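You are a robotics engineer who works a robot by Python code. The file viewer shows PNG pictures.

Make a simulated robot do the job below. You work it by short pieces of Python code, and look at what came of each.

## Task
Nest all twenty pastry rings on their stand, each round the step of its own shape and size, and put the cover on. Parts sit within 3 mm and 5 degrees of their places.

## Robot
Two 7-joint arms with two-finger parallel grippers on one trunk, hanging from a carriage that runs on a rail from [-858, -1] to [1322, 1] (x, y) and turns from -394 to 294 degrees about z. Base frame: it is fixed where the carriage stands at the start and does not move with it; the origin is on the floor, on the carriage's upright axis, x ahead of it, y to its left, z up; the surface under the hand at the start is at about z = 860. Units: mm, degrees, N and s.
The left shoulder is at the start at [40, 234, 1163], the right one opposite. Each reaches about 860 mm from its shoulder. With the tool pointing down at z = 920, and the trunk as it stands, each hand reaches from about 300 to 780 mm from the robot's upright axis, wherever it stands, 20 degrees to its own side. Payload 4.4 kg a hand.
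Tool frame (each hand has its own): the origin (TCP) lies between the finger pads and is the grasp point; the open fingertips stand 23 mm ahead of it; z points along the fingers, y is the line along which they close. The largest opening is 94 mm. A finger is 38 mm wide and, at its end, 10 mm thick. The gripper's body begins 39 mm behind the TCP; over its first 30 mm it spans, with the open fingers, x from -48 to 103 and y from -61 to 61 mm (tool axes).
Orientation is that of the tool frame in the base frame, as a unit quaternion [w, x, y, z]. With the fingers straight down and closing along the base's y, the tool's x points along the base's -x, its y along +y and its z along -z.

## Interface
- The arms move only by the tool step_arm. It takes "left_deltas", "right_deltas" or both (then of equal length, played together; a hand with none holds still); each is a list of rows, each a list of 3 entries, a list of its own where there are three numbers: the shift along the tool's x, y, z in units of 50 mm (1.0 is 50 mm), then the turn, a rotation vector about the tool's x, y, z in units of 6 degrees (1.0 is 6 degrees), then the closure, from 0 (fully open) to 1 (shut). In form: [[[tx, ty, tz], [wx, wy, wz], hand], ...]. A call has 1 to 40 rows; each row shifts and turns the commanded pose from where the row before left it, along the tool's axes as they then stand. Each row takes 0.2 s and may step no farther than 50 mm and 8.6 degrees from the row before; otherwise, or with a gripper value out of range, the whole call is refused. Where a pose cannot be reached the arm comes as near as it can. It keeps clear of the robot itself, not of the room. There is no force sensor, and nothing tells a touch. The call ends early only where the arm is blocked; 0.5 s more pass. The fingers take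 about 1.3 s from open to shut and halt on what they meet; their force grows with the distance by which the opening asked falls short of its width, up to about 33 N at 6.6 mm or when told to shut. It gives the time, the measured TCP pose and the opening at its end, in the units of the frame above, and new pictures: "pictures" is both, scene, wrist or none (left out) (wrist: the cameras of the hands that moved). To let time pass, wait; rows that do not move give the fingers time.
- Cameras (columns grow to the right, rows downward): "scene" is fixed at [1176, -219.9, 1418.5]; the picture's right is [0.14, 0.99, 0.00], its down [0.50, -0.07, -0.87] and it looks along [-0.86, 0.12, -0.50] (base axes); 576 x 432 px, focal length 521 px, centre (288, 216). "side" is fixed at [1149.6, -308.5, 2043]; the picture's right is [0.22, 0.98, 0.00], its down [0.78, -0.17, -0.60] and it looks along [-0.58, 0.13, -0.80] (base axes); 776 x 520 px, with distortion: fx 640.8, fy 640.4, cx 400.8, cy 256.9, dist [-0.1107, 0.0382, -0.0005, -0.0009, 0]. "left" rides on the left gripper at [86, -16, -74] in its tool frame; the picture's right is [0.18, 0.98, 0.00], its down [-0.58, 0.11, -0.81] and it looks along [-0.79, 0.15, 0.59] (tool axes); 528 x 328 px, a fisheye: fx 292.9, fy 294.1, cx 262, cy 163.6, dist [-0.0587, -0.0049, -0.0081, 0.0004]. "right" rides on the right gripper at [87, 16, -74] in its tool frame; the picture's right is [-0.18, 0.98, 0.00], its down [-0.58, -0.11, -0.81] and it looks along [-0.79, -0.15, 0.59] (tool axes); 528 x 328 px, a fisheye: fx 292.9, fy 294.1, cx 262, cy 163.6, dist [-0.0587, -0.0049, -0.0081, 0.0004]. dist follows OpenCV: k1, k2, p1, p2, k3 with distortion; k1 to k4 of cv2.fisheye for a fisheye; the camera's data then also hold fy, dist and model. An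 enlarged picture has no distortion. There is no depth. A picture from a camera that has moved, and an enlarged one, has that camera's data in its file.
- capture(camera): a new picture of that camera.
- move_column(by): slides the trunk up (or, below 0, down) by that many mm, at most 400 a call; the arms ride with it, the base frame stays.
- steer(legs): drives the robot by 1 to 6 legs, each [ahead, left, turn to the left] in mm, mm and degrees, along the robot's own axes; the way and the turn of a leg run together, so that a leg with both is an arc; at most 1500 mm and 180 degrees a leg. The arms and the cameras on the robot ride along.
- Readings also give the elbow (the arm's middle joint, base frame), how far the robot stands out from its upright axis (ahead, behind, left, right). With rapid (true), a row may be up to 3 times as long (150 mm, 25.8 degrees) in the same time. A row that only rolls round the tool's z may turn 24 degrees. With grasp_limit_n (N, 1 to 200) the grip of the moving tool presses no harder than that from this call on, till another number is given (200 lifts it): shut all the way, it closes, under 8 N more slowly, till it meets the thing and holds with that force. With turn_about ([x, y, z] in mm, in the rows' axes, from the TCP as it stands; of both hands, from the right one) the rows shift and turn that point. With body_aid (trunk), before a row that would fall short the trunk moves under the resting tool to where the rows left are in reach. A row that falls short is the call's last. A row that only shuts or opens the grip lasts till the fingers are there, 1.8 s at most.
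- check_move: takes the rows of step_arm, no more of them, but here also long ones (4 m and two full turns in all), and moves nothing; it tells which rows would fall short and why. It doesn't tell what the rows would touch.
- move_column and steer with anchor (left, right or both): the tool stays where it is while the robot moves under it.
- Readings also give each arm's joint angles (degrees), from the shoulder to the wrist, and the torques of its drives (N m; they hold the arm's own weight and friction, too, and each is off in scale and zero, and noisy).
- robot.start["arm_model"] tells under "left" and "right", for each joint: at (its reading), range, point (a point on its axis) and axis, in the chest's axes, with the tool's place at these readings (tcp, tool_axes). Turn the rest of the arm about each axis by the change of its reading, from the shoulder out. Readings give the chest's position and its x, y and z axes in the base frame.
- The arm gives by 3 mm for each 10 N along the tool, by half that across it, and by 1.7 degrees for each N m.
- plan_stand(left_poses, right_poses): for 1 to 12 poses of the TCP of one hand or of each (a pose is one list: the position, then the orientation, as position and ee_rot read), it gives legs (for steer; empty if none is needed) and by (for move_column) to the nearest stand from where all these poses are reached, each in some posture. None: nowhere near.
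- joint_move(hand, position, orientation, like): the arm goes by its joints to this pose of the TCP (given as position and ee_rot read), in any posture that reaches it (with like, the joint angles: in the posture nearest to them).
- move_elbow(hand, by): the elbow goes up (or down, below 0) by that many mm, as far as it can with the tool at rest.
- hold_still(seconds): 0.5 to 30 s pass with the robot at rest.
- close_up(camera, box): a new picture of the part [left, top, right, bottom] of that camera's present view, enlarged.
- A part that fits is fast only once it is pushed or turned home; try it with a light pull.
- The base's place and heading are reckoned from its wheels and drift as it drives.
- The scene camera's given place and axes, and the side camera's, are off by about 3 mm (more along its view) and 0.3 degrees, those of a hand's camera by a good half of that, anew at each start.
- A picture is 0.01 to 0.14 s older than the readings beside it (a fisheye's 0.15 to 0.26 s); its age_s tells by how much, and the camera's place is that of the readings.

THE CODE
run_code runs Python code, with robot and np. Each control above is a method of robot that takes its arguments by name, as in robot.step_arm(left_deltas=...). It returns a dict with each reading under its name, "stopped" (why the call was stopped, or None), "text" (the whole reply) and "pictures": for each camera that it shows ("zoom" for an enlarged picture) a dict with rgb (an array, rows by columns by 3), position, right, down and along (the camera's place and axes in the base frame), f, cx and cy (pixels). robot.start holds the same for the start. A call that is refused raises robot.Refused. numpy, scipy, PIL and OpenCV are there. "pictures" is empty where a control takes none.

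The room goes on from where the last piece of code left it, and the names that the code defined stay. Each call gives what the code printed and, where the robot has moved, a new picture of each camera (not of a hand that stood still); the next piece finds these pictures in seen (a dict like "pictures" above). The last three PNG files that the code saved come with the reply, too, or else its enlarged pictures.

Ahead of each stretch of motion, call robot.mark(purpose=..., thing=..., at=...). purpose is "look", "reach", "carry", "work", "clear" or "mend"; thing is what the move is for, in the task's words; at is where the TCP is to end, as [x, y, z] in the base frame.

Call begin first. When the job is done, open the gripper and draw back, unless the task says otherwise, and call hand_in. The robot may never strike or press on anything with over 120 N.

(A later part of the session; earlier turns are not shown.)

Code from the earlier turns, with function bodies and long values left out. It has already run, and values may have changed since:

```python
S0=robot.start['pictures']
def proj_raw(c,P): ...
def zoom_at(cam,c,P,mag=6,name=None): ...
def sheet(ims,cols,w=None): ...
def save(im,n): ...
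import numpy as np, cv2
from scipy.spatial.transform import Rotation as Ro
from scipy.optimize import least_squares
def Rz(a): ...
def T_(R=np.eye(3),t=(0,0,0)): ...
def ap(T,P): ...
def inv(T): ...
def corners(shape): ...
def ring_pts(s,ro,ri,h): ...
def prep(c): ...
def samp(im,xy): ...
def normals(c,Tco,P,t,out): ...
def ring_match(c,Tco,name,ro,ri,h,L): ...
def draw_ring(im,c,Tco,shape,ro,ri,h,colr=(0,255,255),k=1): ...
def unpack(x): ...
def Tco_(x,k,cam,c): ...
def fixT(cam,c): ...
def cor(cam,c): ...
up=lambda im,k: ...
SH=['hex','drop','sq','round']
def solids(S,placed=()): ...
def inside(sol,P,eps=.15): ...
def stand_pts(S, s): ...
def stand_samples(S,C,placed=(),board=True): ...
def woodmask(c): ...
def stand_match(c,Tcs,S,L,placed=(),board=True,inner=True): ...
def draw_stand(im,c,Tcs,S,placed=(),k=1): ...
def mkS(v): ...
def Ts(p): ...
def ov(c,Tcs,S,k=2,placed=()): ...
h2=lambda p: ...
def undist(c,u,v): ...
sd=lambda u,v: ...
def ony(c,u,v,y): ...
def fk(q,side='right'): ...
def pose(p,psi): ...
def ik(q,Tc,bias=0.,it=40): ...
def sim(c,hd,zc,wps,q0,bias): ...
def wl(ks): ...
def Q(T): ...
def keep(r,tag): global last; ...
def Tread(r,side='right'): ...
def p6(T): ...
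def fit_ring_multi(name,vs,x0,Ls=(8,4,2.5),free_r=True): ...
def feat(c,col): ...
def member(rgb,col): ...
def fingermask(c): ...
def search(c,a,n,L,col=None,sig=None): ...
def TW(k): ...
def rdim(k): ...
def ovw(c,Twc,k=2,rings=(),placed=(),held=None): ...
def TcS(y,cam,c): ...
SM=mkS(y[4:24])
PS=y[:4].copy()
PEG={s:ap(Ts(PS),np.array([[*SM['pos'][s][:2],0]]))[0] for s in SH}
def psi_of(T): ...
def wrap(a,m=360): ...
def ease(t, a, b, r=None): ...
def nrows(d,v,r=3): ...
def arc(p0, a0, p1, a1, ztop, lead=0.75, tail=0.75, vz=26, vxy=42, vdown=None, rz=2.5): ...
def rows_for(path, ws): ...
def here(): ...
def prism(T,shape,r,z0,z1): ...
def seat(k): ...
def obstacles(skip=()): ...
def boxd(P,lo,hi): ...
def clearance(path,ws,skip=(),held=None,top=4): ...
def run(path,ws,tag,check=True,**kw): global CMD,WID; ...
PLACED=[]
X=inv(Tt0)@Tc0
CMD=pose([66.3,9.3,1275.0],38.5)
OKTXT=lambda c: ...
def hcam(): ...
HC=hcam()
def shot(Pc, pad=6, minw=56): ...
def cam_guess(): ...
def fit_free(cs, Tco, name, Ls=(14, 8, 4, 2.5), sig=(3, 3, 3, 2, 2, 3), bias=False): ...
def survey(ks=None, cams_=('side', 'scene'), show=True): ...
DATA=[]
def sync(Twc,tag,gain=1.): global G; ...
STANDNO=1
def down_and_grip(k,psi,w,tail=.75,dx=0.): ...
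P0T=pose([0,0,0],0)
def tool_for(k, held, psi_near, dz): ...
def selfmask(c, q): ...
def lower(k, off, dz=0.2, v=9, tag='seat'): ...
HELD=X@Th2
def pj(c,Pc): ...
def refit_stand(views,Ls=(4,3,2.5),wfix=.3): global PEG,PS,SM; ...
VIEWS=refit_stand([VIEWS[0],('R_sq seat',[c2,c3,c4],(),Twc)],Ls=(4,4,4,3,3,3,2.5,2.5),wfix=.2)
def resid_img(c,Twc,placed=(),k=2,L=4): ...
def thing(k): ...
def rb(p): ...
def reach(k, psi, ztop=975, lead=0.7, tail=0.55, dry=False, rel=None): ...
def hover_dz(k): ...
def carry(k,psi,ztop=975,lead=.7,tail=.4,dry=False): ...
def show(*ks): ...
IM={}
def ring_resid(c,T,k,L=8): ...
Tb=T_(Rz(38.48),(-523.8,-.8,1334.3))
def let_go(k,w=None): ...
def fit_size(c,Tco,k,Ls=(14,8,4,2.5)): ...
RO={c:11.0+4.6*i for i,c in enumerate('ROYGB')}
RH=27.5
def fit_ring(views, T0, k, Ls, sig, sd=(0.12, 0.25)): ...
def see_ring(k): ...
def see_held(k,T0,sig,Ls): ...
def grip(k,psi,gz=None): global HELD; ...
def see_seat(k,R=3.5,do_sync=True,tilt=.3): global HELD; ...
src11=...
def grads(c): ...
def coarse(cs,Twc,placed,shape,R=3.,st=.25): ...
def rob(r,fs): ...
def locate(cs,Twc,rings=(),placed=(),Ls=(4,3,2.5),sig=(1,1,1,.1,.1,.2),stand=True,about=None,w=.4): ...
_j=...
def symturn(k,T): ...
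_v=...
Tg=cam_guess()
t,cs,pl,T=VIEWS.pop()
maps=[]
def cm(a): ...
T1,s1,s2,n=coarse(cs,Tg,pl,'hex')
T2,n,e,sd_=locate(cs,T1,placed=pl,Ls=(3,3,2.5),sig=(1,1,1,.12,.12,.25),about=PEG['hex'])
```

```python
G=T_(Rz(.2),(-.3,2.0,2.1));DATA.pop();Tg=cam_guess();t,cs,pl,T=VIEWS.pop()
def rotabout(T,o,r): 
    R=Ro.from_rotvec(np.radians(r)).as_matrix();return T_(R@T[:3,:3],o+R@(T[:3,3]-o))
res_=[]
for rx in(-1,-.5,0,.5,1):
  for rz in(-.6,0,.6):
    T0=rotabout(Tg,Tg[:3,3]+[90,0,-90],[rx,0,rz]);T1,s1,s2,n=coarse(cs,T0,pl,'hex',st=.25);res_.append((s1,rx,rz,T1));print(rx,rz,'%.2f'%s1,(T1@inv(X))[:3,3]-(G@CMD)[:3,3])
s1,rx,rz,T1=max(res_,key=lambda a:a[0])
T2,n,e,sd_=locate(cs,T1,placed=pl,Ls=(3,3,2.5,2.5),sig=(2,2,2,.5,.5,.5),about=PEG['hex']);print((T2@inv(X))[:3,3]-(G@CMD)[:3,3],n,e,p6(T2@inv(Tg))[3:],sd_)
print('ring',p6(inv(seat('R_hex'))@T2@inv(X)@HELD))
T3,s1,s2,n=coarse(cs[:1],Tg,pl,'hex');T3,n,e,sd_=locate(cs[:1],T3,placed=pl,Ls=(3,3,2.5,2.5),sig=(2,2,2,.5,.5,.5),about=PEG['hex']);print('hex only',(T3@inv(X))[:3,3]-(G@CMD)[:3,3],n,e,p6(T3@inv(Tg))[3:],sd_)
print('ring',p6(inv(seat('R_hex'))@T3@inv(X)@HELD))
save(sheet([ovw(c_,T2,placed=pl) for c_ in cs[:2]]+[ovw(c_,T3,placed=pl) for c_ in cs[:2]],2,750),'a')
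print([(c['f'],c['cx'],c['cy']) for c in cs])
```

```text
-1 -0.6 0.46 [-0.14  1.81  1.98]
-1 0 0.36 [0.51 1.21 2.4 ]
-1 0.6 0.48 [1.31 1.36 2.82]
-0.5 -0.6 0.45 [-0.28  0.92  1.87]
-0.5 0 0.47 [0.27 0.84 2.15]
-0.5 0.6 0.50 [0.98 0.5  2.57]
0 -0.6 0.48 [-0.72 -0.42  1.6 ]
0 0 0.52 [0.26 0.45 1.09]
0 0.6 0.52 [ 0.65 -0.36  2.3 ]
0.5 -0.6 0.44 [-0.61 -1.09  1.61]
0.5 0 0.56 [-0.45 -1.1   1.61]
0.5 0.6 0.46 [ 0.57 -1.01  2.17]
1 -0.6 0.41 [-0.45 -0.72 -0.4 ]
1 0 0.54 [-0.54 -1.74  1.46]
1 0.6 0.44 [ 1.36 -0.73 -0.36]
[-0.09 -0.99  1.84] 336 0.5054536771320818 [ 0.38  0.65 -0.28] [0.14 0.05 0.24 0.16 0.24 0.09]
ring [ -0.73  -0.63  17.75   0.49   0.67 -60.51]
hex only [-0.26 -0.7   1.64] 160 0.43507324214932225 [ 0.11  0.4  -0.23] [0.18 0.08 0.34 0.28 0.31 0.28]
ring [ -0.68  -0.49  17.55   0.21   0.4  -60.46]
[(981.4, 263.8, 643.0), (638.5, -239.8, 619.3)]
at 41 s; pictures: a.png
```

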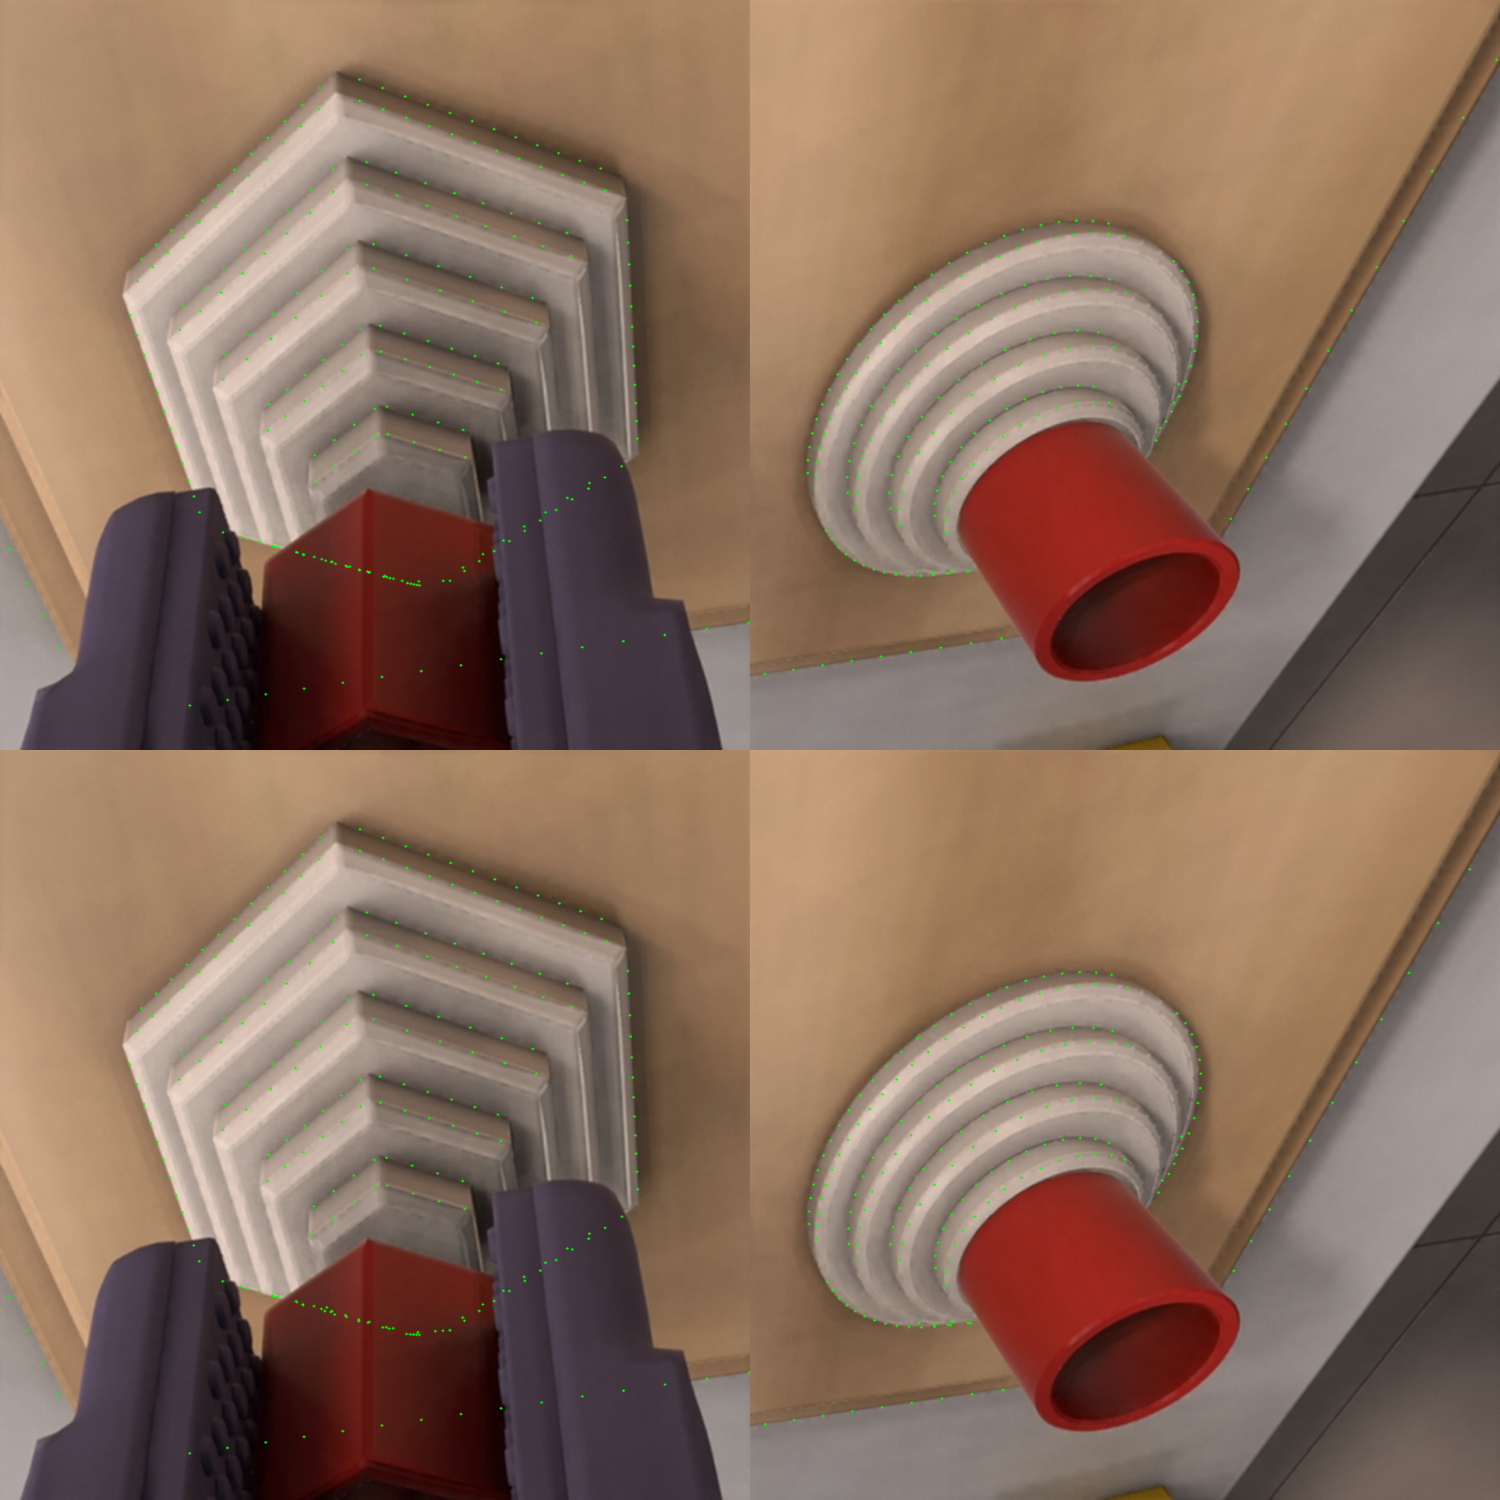

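```python
src12=r'''
def scene_ring(k,T0,cam='scene'):
    # the ring as a fixed camera sees it, that camera first laid on the pegs in the same picture
    cz=zoom_at(cam,S0[cam],T0[:3,3]-[0,0,12]);Tz=fixT(cam,cz)
    T1,q,d,sd=fit_ring([(cz,Tz,.6)],T0,k,(14,10,6,4,3),(1.5,1.5,1.5,.1,.1,.3),sd=(.1,.15))
    im=up(cz['rgb'],3).copy();draw_ring(im,cz,inv(Tz)@T1,k[2:],*rdim(k),k=3);draw_stand(im,cz,inv(Tz)@Ts(PS),SM,tuple(PLACED),3)
    H,W=im.shape[:2];IM[cam]=cv2.getRectSubPix(im,(900,900),(W/2,H/2-30))
    d=T1[:3,3]-T0[:3,3];v=T0[:3,3]-Tz[:3,3];v/=np.linalg.norm(v);return d-v*(d@v),v,q
def see_seat(k,R=3.,do_sync=True,tilt=.3):
    global HELD
    Tg=cam_guess();cs=[];pl=tuple(PLACED);sh=k[2:]
    for s in [sh]+[s for s in SH if s!=sh]:
        if s!=sh and 'B_'+s in PLACED: continue
        Pc=ap(inv(Tg),prism(seat('B_'+s),s,29,0,24));u=proj_raw(HC,Pc).mean(0)
        if Pc[:,2].min()<30 or not(0<u[0]<528 and -25<u[1]<200): continue
        c=shot(Pc)
        if c: cs.append(c)
    T1,s1,s2,n0=coarse(cs[:1],Tg,pl,sh,R=R);IM['sc']=cm(IM['score'])
    T2,n,e,sd_=locate(cs[:1],T1,placed=pl,Ls=(3,3,2.5),sig=(1,1,1,.15,.15,.2),about=PEG[sh])
    T3,n,e,sd_=locate(cs,T2,placed=pl,Ls=(4,3,2.5),sig=(1,1,1,.2,.2,.25),about=PEG[sh])
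    Twc,n1,e1,sd1=locate(cs[:1],T3,placed=pl,Ls=(3,2.5),sig=(.4,.4,.2,.02,.02,.05),about=PEG[sh])
    tp=lambda T:(T@inv(X))[:3,3]-(G@CMD)[:3,3]
    print('stand: coarse',tp(T1),'%.2f/%.2f'%(s1,s2),'own',tp(T2),'all',tp(T3),n,'%.2f'%e,'final',tp(Twc),n1,'%.2f'%e1,'rot',p6(Twc@inv(Tg))[3:])
    T0=Twc@inv(X)@HELD;ch=shot(ap(inv(X)@HELD,prism(np.eye(4),sh,RO[k[0]]+3,0,RH)))
    Ta,qa,da,_=fit_ring([(ch,Twc,1)],T0,k,(8,4,2.5),(.8,.8,.6,tilt,tilt,1))
    HELD=X@inv(Twc)@Ta;S=seat(k);print('hand: world off',Ta[:3,3]-S[:3,3],qa,da,'in hand',p6(P0T@HELD))
    # fuse: the hand camera is weak along its line of sight
    vh=Ta[:3,3]-Twc[:3,3];vh/=np.linalg.norm(vh);A=(np.eye(3)-np.outer(vh,vh))/.3**2+np.outer(vh,vh)/.8**2;b=np.zeros(3)
    ds,v,q=scene_ring(k,Ta);print('scene: differs by',ds,q)
    if q and q[0][0]>=10 and q[0][1]<.6 and np.linalg.norm(ds)<2.5:
        B=(np.eye(3)-np.outer(v,v))/.5**2;A=A+B;b=B@ds
    Tf=T_(t=np.linalg.solve(A,b))@Ta
    off=p6(inv(S)@Tf@T_(Rz(symturn(k,Tf))));print('OFF',k,off,'world',Tf[:3,3]-S[:3,3])
    VIEWS.append((k,cs,pl,Twc));IM['stand']=ovw(cs[0],Twc,placed=pl,held=(k,inv(Twc)@Ta))
    im=up(ch['rgb'],2).copy();draw_ring(im,ch,inv(Twc)@Ta,sh,*rdim(k),k=2);IM['held']=im
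    assert n1>25 and e1<1.3 and np.linalg.norm(Twc[:3,3]-Tg[:3,3])<6
    if do_sync: sync(Twc,k)
    return off
'''
open('job3.py','w').write(src12);exec(src12)
off=see_seat('R_hex');show('sc','stand','scene','held')
```

```text
stand: coarse [-0.5  -0.54  1.66] 0.54/0.39 own [-0.63 -0.64  1.69] all [-0.64 -0.75  1.99] 337 0.80 final [-0.63 -0.79  1.94] 160 0.57 rot [ 0.2   0.17 -0.27]
hand: world off [-0.6  -0.8  17.84] [(44, 0.13)] [-0.  0.] in hand [ -0.17  -0.63 -30.21   0.1    0.01 -30.01]
scene: differs by [ 0.23 -0.69 -0.56] [(43, 0.11)]
OFF R_hex [-0.79 -0.72 17.48  0.34 -0.02 -0.54] world [-0.33 -1.02 17.48]
at 41 s; pictures: a.png
```

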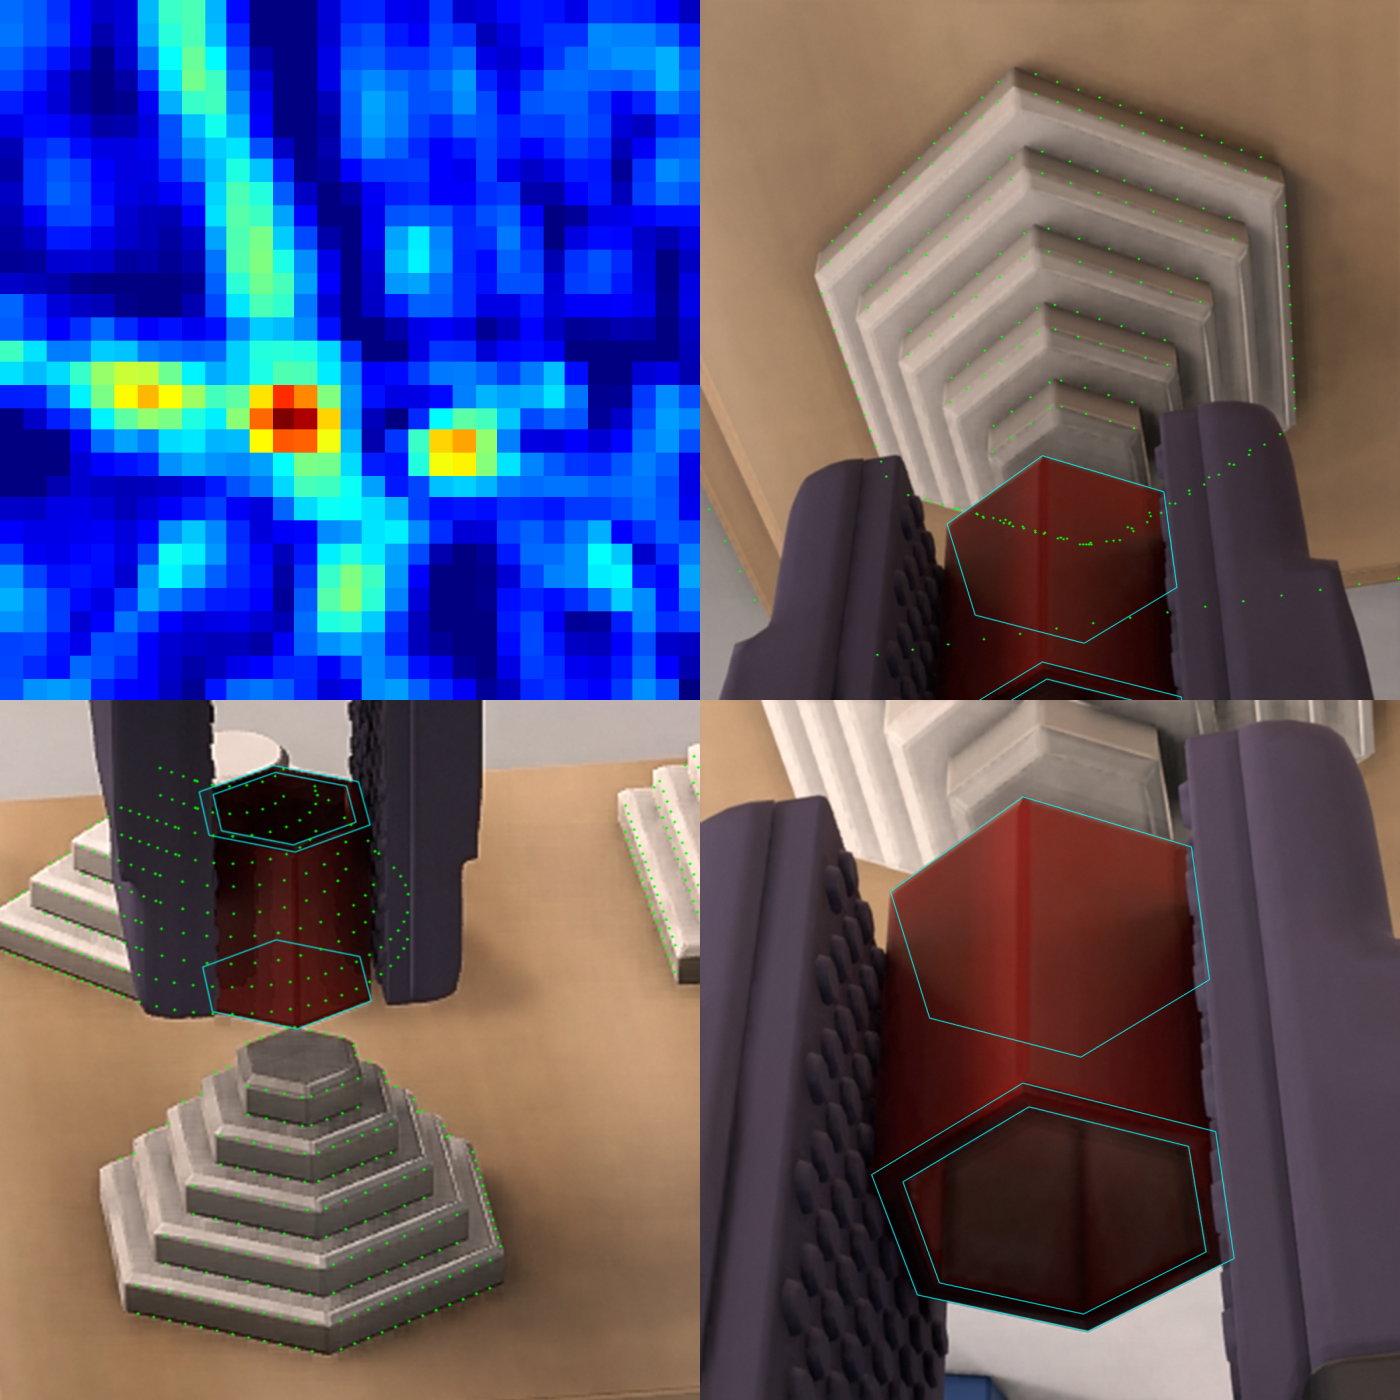

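```python
def put(k,off,dz=.4,v=10):
    robot.mark(purpose='carry',thing=thing(k),at=rb(here()[0]-[0,0,off[2]]))
    return lower(k,off,dz=dz,v=v)
r=put('R_hex',off)
off=see_seat('R_hex',tilt=1.5);show('sc','stand','scene','held')
```

```text
seat R_hex t=42.4 stop: None [296.2, -111.1, 935.3] [0.0, 0.0, 1.0, 0.003] w 21.8 q [ 58  47 -67  35  79 -72  23] el [1.1, -208.6, 1201.6]
   reading-cmd (base) [0.15 1.21 1.41] rot(tool) [-0.34 -0.    0.07] rows 5
stand: coarse [ 0.38 -0.67 -0.64] 0.50/0.39 own [ 0.27 -0.9  -0.54] all [ 0.19 -0.94 -0.28] 311 0.89 final [ 0.19 -0.97 -0.31] 130 0.68 rot [ 0.14  0.04 -0.24]
hand: world off [ 0.28 -0.79  0.4 ] [(49, 0.17)] [-0.04 -0.06] in hand [  0.13  -0.63 -30.27   0.16  -0.15 -29.95]
scene: differs by [-0.14  0.01  0.24] [(42, 0.28)]
OFF R_hex [-0.25 -0.75  0.55  0.16 -0.25  0.08] world [ 0.16 -0.77  0.55]
at 42 s; pictures: scene, right, side, a.png
```

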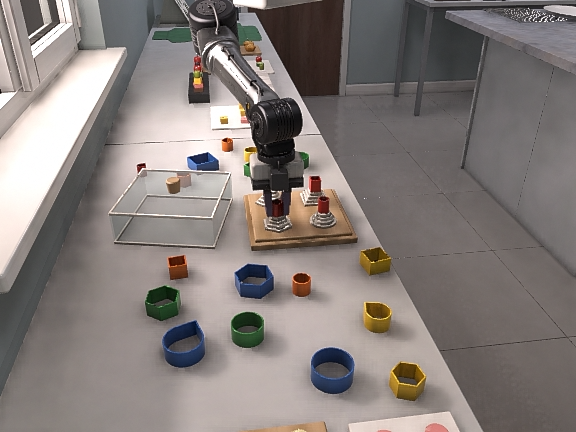

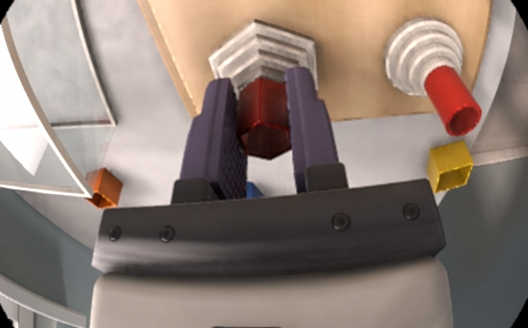

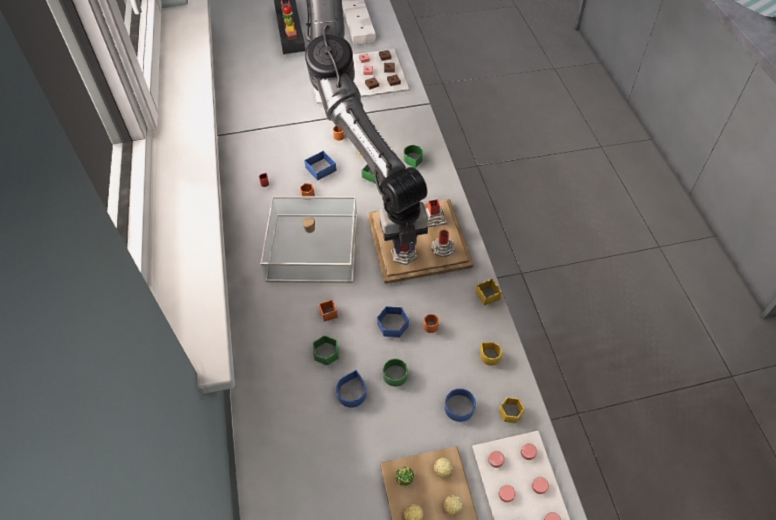

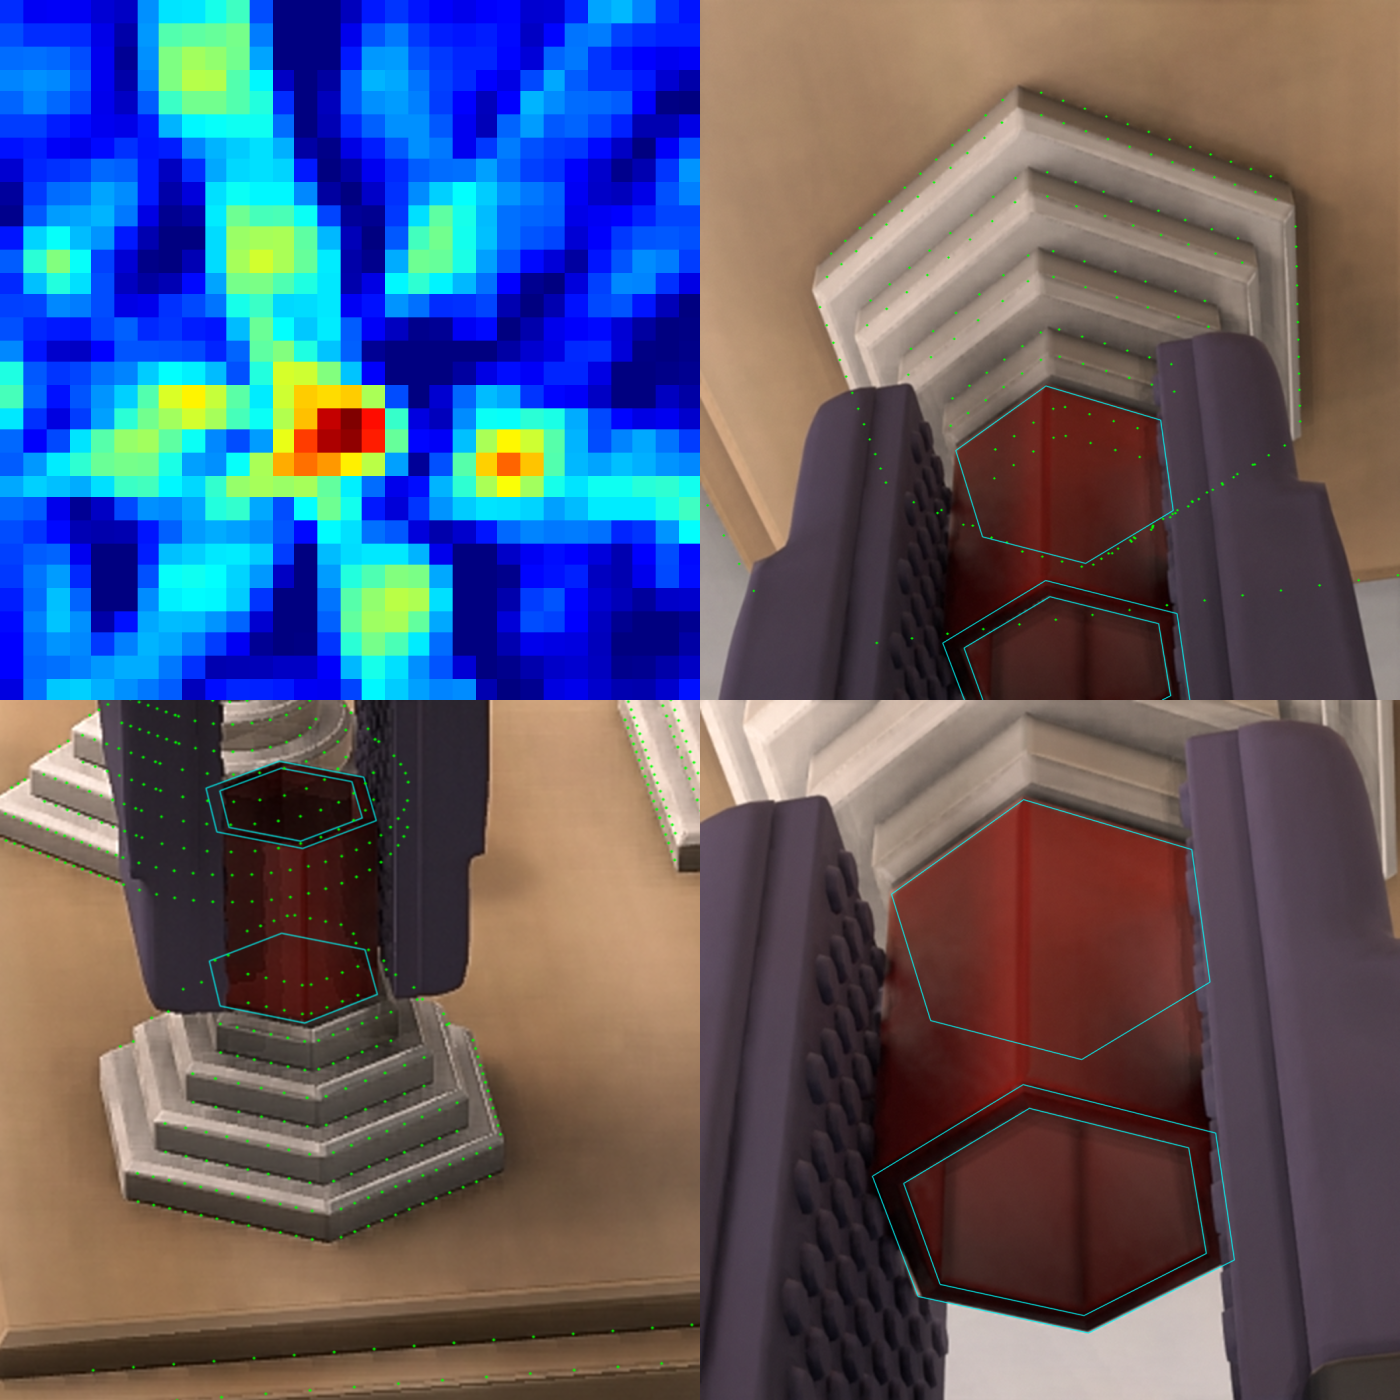

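```python
_j=open('job3.py').read().replace("B=(np.eye(3)-np.outer(v,v))/.5**2","B=(np.eye(3)-np.outer(v,v))/.35**2");open('job3.py','w').write(_j);exec(_j)
let_go('R_hex',w=2*RO['O']+17)
r=reach('O_hex',10,ztop=978,lead=.75,tail=.7)
G=T_(t=(0,0,2.6-G[2,3]))@G
see_ring('O_hex');show('see')
```

```text
open R_hex t=43.2 stop: None [296.1, -111.0, 935.0] [-0.001, 0.002, 1.0, -0.002] w 47.6 q [ 58  47 -67  34  78 -72  24] el [3.5, -206.2, 1202.2]
   reading-cmd (base) [0.05 1.31 1.11] rot(tool) [0.23 0.11 0.3 ] rows 1
clear [('R_hex', (12.8, 'tip', 0.5)), ('peg_hex', (14.4, 'tip', 0.5)), ('O_hex', (15.1, 'tip', 18.0)), ('B_sq', (23.8, 'tip', 18.0))] 18
reach O_hex t=46.9 stop: None [47.2, -299.6, 920.6] [0.001, -0.085, 0.996, 0.001] w 47.6 q [ 30  94 -79 103  80 -41  43] el [-107.3, -447.4, 1332.0]
   reading-cmd (base) [-0.09  0.21 -0.35] rot(tool) [-0.1  -0.12  0.04] rows 18
see O_hex [(90, 0.44)] off(world) [ 1.94 -3.21 -0.89] yaw -1.8 size [-0.08 -0.18]
at 47 s; pictures: scene, right, side, a.png
```

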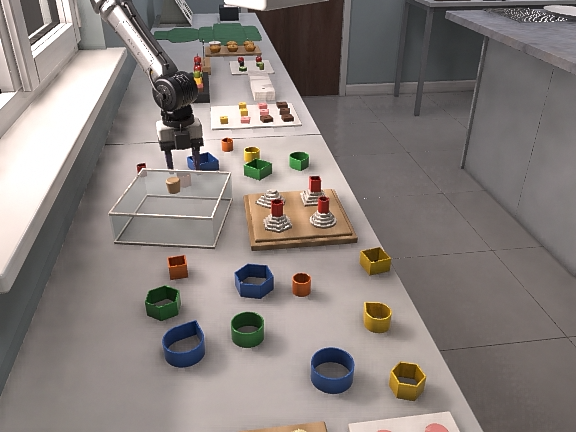

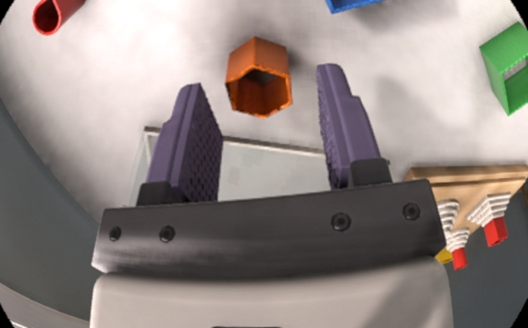

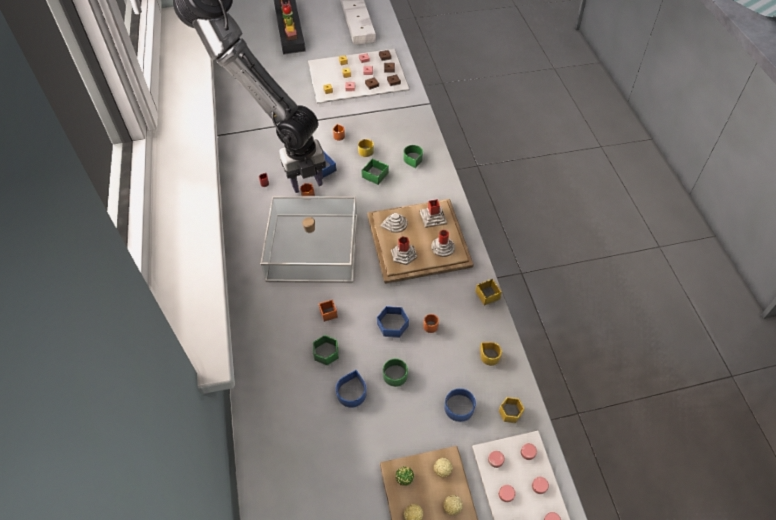

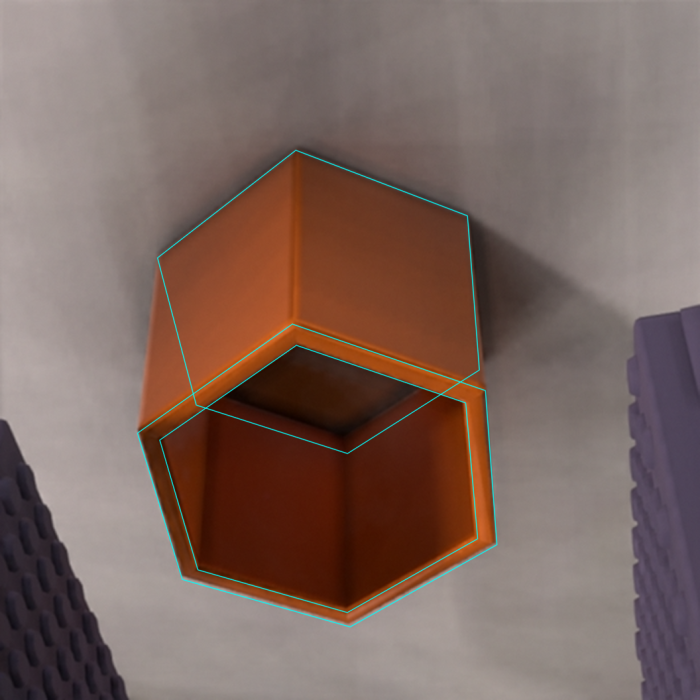

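```python
def sync(Twc,tag,gain=1.):
    global G
    DATA.append((tag,CMD.copy(),Tread(last),np.array(last['right_joint angles']),Twc.copy(),STANDNO))
    Tt=Twc@inv(X);p=(G@CMD)[:3,3];a=wrap(psi_of(Tt)-psi_of(G@CMD))*.5
    G=T_(t=p)@T_(Rz(a))@T_(t=-p)@G;d=Tt[:3,3]-p;G=T_(t=d*gain)@G;return d
grip('O_hex',8)
r=carry('O_hex',0,lead=.7)
off=see_seat('O_hex');show('sc','stand','scene','held')
```

```text
clear [('O_hex', (7.8, 'tip', 5.0)), ('cover', (10.8, 'rail', 4.5)), ('B_sq', (22.0, 'finger', 5.0))]
grip O_hex t=49.9 stop: None [50.2, -302.1, 887.9] [0.001, -0.069, 0.998, 0.0] w 30.9 q [ 28  90 -81  98  79 -39  44] el [-99.6, -438.7, 1310.2]
   reading-cmd (base) [ 1.08  0.23 -0.29] rot(tool) [ 0.01 -0.11 -0.24] rows 6
held O_hex [(62, 0.22)] [  0.59  -0.73 -29.61  -0.02   0.01  30.46] size [0.01 0.08]
clear [('R_hex', (7.0, 'ring', 18.0)), ('cover', (10.9, 'rail', 0.5)), ('B_sq', (23.2, 'finger', 0.5)), ('peg_hex', (28.5, 'ring', 18.0))] 18
carry O_hex t=53.6 stop: None [295.1, -110.8, 968.6] [0.001, 0.004, 1.0, 0.001] w 30.9 q [ 60  52 -68  44  78 -76  29] el [4.9, -232.9, 1212.8]
   reading-cmd (base) [-0.19  0.53  0.14] rot(tool) [-0.12 -0.11 -0.21] rows 18
stand: coarse [-0.93  1.38  1.18] 0.80/0.45 own [-1.11  1.37  1.46] all [-0.96  1.41  1.61] 323 0.46 final [-0.95  1.41  1.6 ] 152 0.34 rot [-0.01  0.2  -0.07]
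hand: world off [-1.04  1.48 42.12] [(55, 0.22)] [0.   0.02] in hand [  0.61  -0.66 -29.59  -0.02   0.02  30.46]
scene: differs by [ 0.21 -0.06 -0.4 ] [(43, 0.3)]
OFF O_hex [ 0.02  1.64 41.83  0.08  0.2  -0.07] world [-0.8   1.43 41.83]
at 54 s; pictures: scene, right, side, a.png
```

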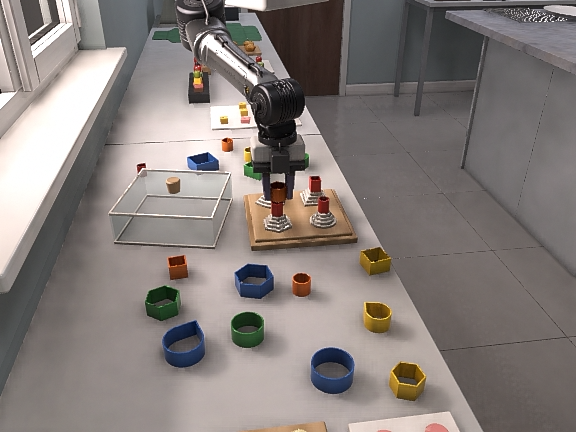

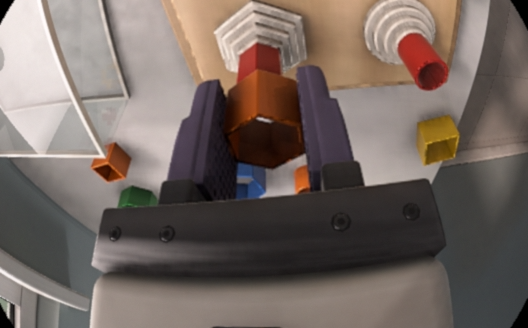

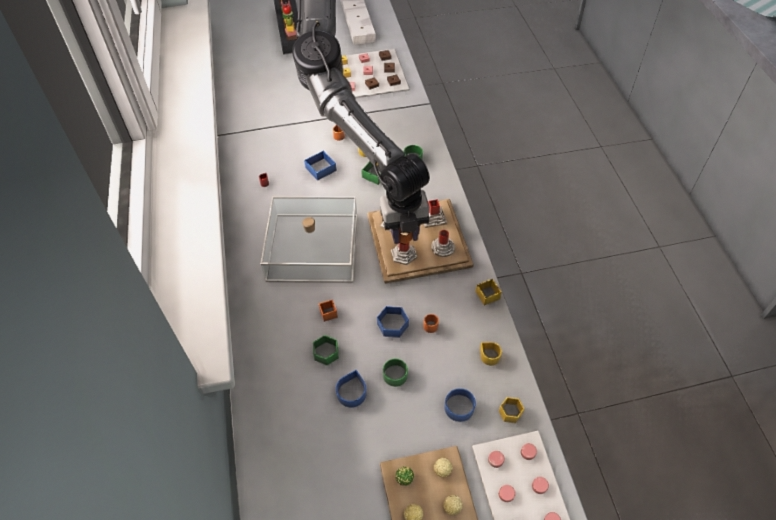

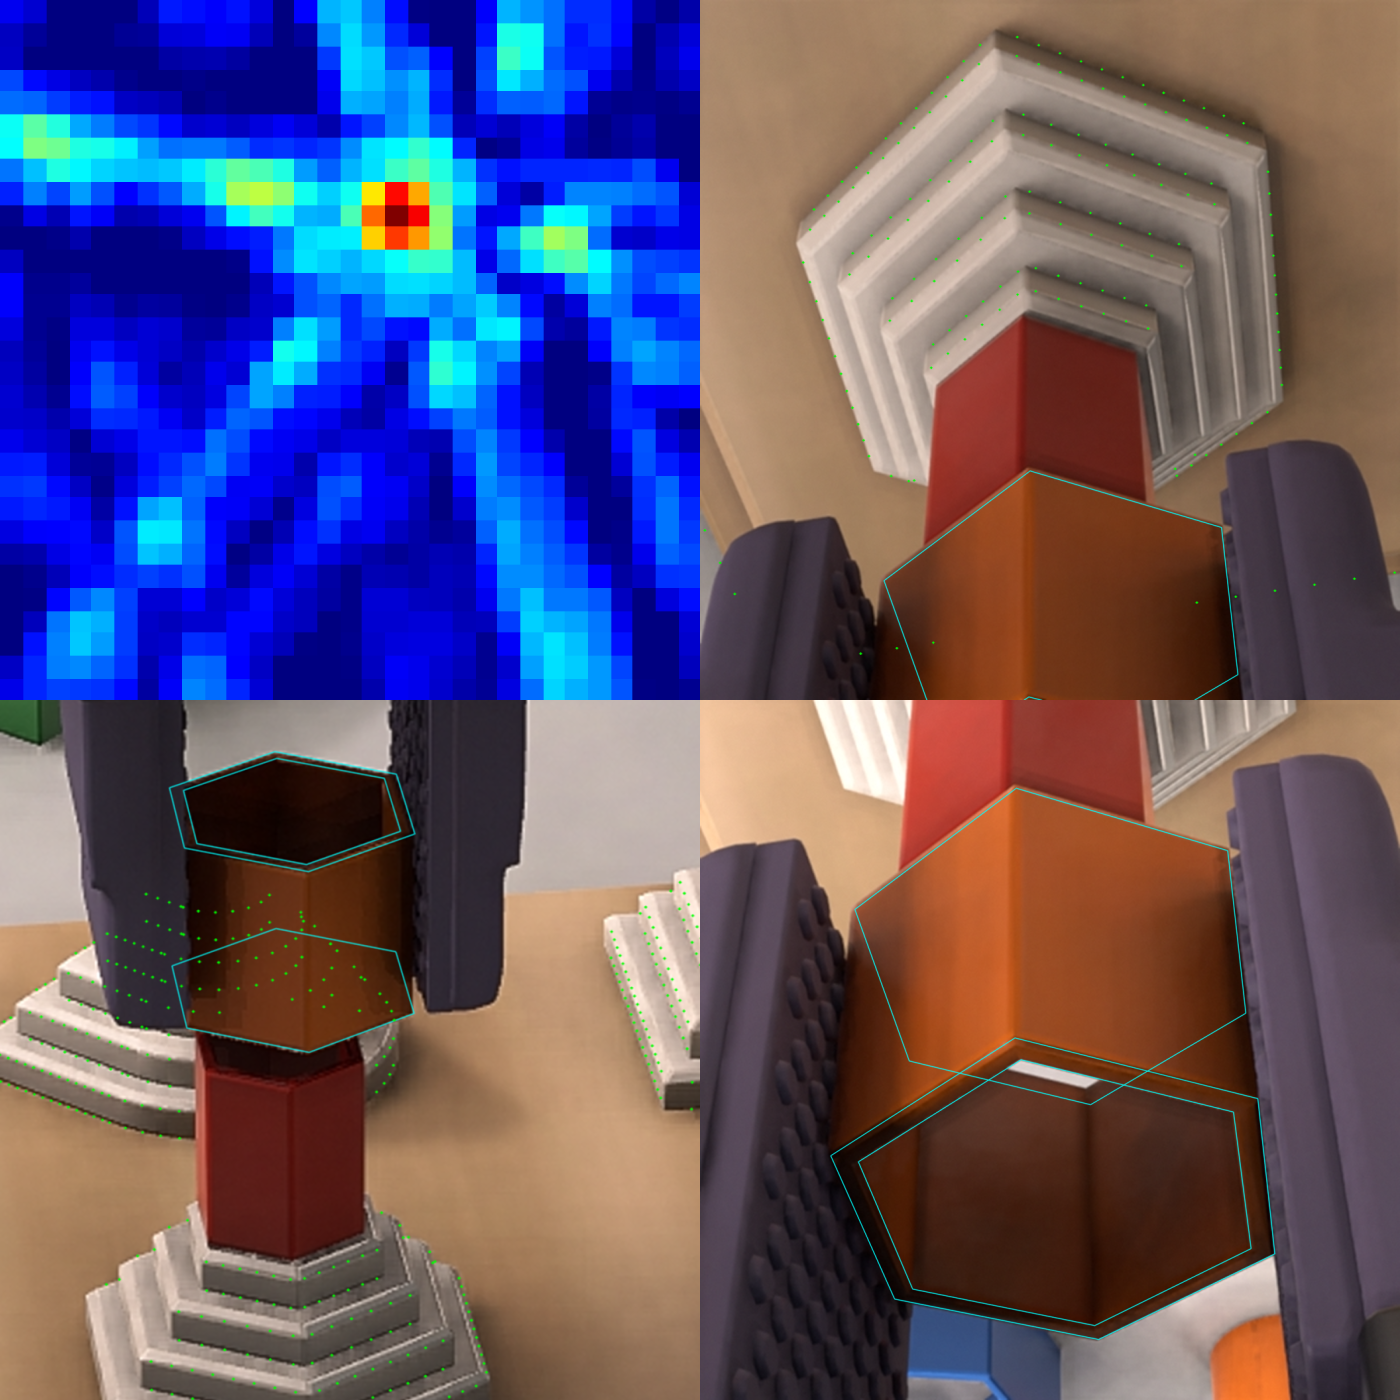

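```python
r=put('O_hex',off,dz=9,v=12)
off=see_seat('O_hex');show('sc','stand','scene','held')
```

```text
seat O_hex t=54.9 stop: None [296.5, -112.7, 937.0] [0.002, 0.004, 1.0, 0.001] w 30.9 q [ 59  48 -67  36  78 -73  25] el [2.1, -215.9, 1198.7]
   reading-cmd (base) [0.41 0.06 1.37] rot(tool) [-0.12 -0.23 -0.14] rows 6
stand: coarse [ 0.74 -1.34 -1.29] 0.58/0.40 own [ 0.68 -1.34 -1.49] all [ 0.72 -1.33 -1.34] 297 0.65 final [ 0.71 -1.36 -1.36] 116 0.69 rot [ 0.03  0.15 -0.06]
hand: world off [ 0.39 -1.42  8.04] [(51, 0.15)] [0.02 0.03] in hand [  0.5   -0.79 -29.49  -0.02   0.01  30.39]
scene: differs by [-0.18  0.46  0.41] [(44, 0.17)]
OFF O_hex [-0.47 -1.11  8.35  0.09  0.13 -0.1 ] world [ 0.15 -1.19  8.35]
at 55 s; pictures: scene, right, side, a.png
```

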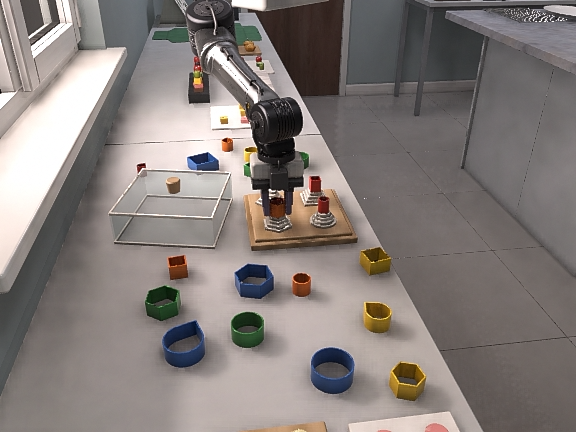

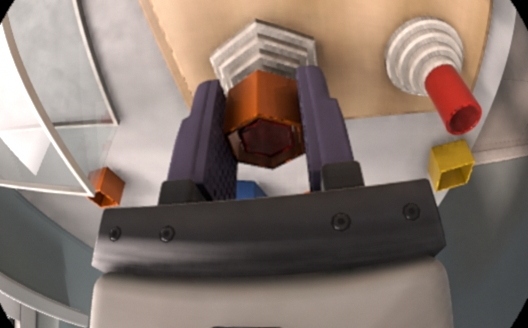

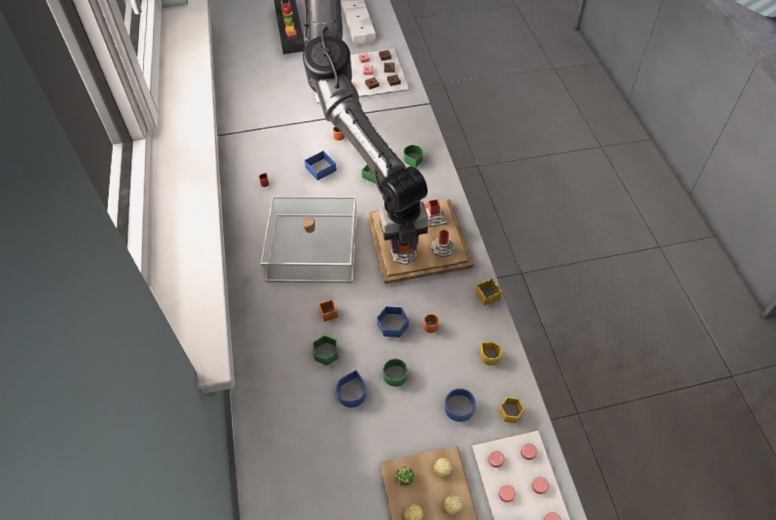

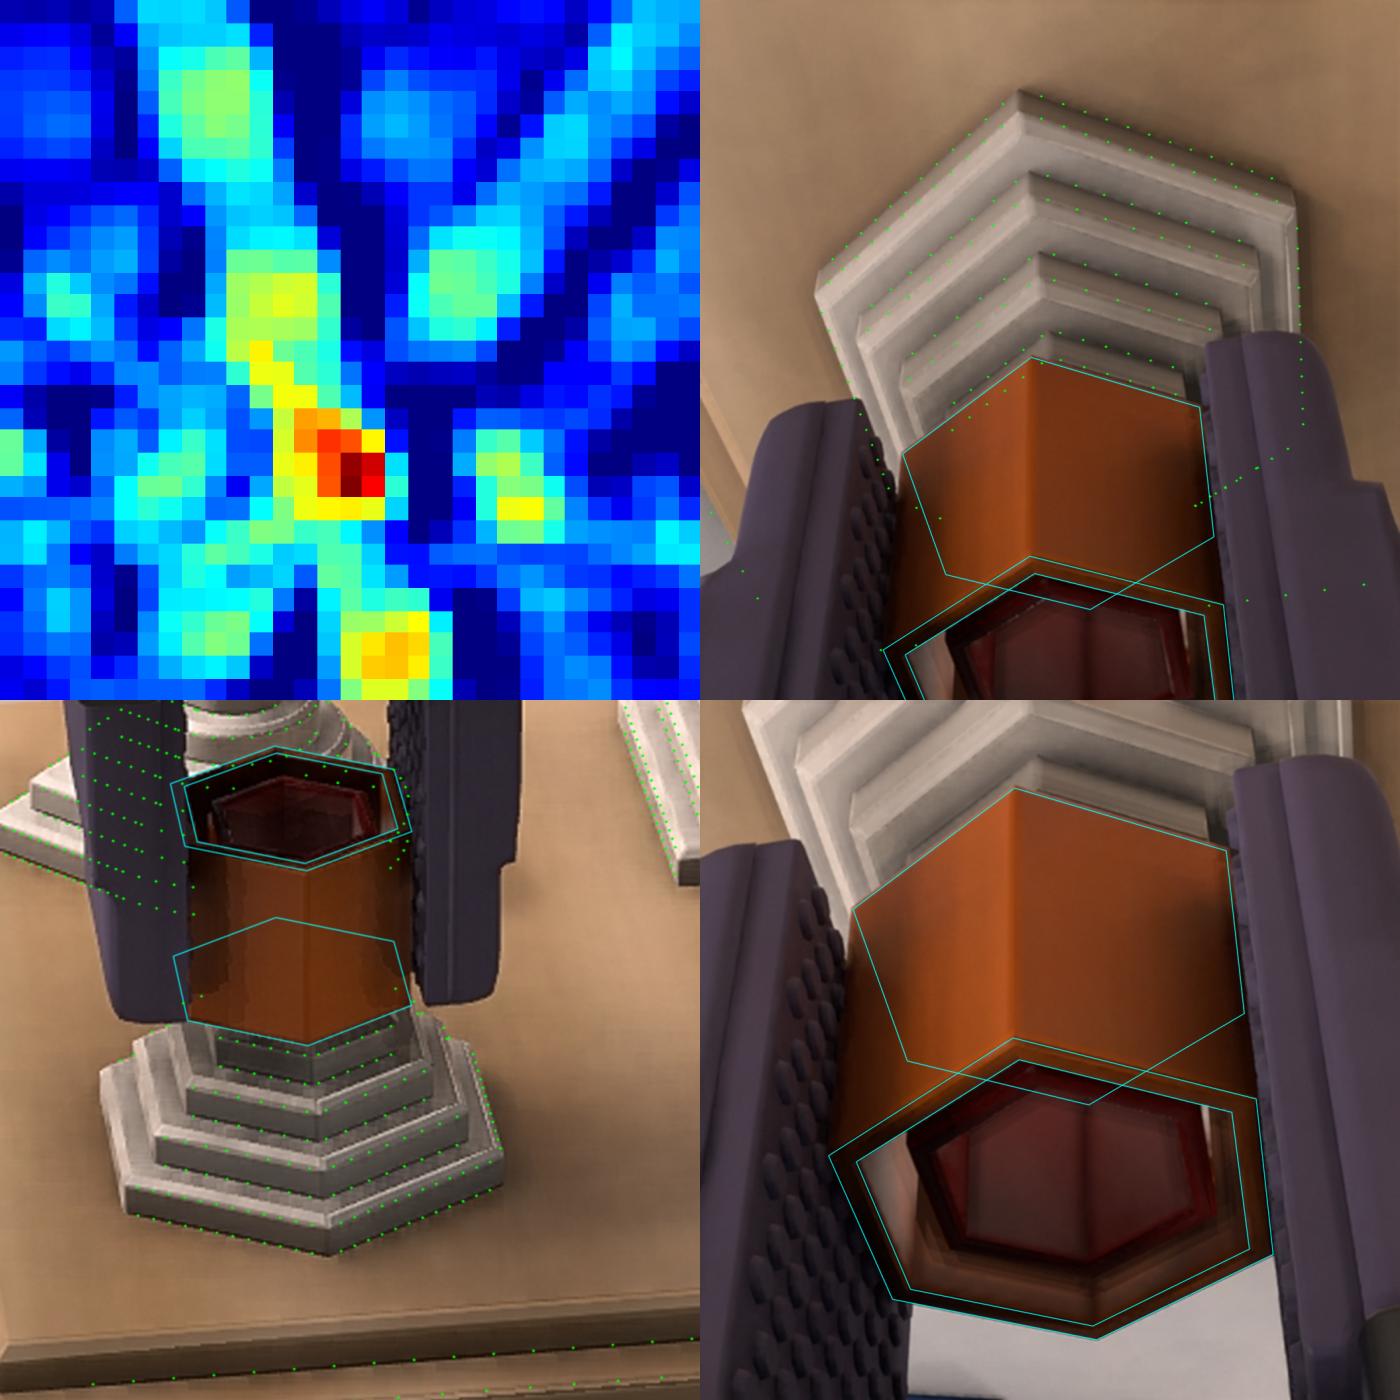

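```python
r=put('O_hex',off,dz=.4)
off=see_seat('O_hex',tilt=1.5);show('sc','stand','scene','held')
for d in DATA[2:]: print('%12s'%d[0],'cmd',d[1][:3,3],'fk-cmd',(Tb@fk(d[3])[0])[:3,3]-d[1][:3,3],'read-cmd',d[2][:3,3]-d[1][:3,3],'vis-cmd',(d[4]@inv(X))[:3,3]-d[1][:3,3],'vis-fk',(d[4]@inv(X))[:3,3]-(Tb@fk(d[3])[0])[:3,3])
```

```text
seat O_hex t=55.9 stop: None [296.4, -109.8, 928.7] [0.002, 0.004, 1.0, 0.0] w 30.9 q [ 58  47 -67  35  78 -72  24] el [0.5, -207.5, 1195.8]
   reading-cmd (base) [0.46 1.77 1.02] rot(tool) [-0.   -0.23 -0.04] rows 4
stand: coarse [ 0.53  0.12 -0.62] 0.51/0.40 own [ 0.25  0.1  -0.41] all [ 0.11  0.13 -0.02] 277 0.60 final [ 0.09  0.09 -0.03] 98 0.73 rot [ 0.06  0.11 -0.12]
hand: world off [ 0.32 -0.04  0.06] [(38, 0.13)] [0.01 0.02] in hand [  0.47  -0.71 -29.48   0.17   0.27  30.49]
scene: differs by [-0.08  1.91  0.54] [(27, 0.24)]
OFF O_hex [0.46 0.66 0.49 0.34 0.28 0.02] world [0.06 0.8  0.49]
  hover R_sq cmd [208.2  -20.92 949.97] fk-cmd [0.55 0.17 1.52] read-cmd [ 0.9   0.22 -0.47] vis-cmd [-0.16  2.63  1.77] vis-fk [-0.71  2.45  0.25]
   seat R_sq cmd [208.14 -20.09 934.42] fk-cmd [1.33 0.01 1.62] read-cmd [1.46 0.69 0.58] vis-cmd [0.73 2.34 2.52] vis-fk [-0.6   2.34  0.9 ]
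     R_round cmd [297.72 -21.04 952.14] fk-cmd [-1.14  1.05  2.25] read-cmd [-0.82  1.84  1.16] vis-cmd [-1.96  3.94  3.43] vis-fk [-0.81  2.89  1.18]
     R_round cmd [297.72 -21.04 952.14] fk-cmd [-1.14  1.05  2.25] read-cmd [-0.82  1.84  1.16] vis-cmd [-1.78  3.68  3.2 ] vis-fk [-0.63  2.63  0.95]
seat R_round cmd [298.41 -21.55 934.49] fk-cmd [-0.64 -0.16  2.91] read-cmd [-0.21  0.05 -0.09] vis-cmd [-0.79  2.85  3.19] vis-fk [-0.15  3.01  0.28]
       R_hex cmd [ 295.73 -113.33  950.97] fk-cmd [-0.22 -1.2  -1.03] read-cmd [-0.13 -0.27 -0.37] vis-cmd [-0.53  2.24  4.04] vis-fk [-0.31  3.44  5.06]
       R_hex cmd [ 296.05 -112.31  933.89] fk-cmd [-0.19 -1.48 -0.55] read-cmd [0.15 1.21 1.41] vis-cmd [-0.35  1.27  3.73] vis-fk [-0.16  2.74  4.28]
       O_hex cmd [ 295.29 -111.33  968.46] fk-cmd [-0.11  0.32  4.47] read-cmd [-0.19  0.53  0.14] vis-cmd [-1.31  2.67  4.2 ] vis-fk [-1.2   2.35 -0.27]
       O_hex cmd [ 296.09 -112.76  935.63] fk-cmd [ 0.03 -0.57  3.94] read-cmd [0.41 0.06 1.37] vis-cmd [-0.59  1.32  2.84] vis-fk [-0.62  1.89 -1.1 ]
       O_hex cmd [ 295.94 -111.57  927.68] fk-cmd [-0.41  0.4   3.73] read-cmd [0.46 1.77 1.02] vis-cmd [-0.5   1.4   2.81] vis-fk [-0.09  1.   -0.91]
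at 56 s; pictures: scene, right, side, a.png
```

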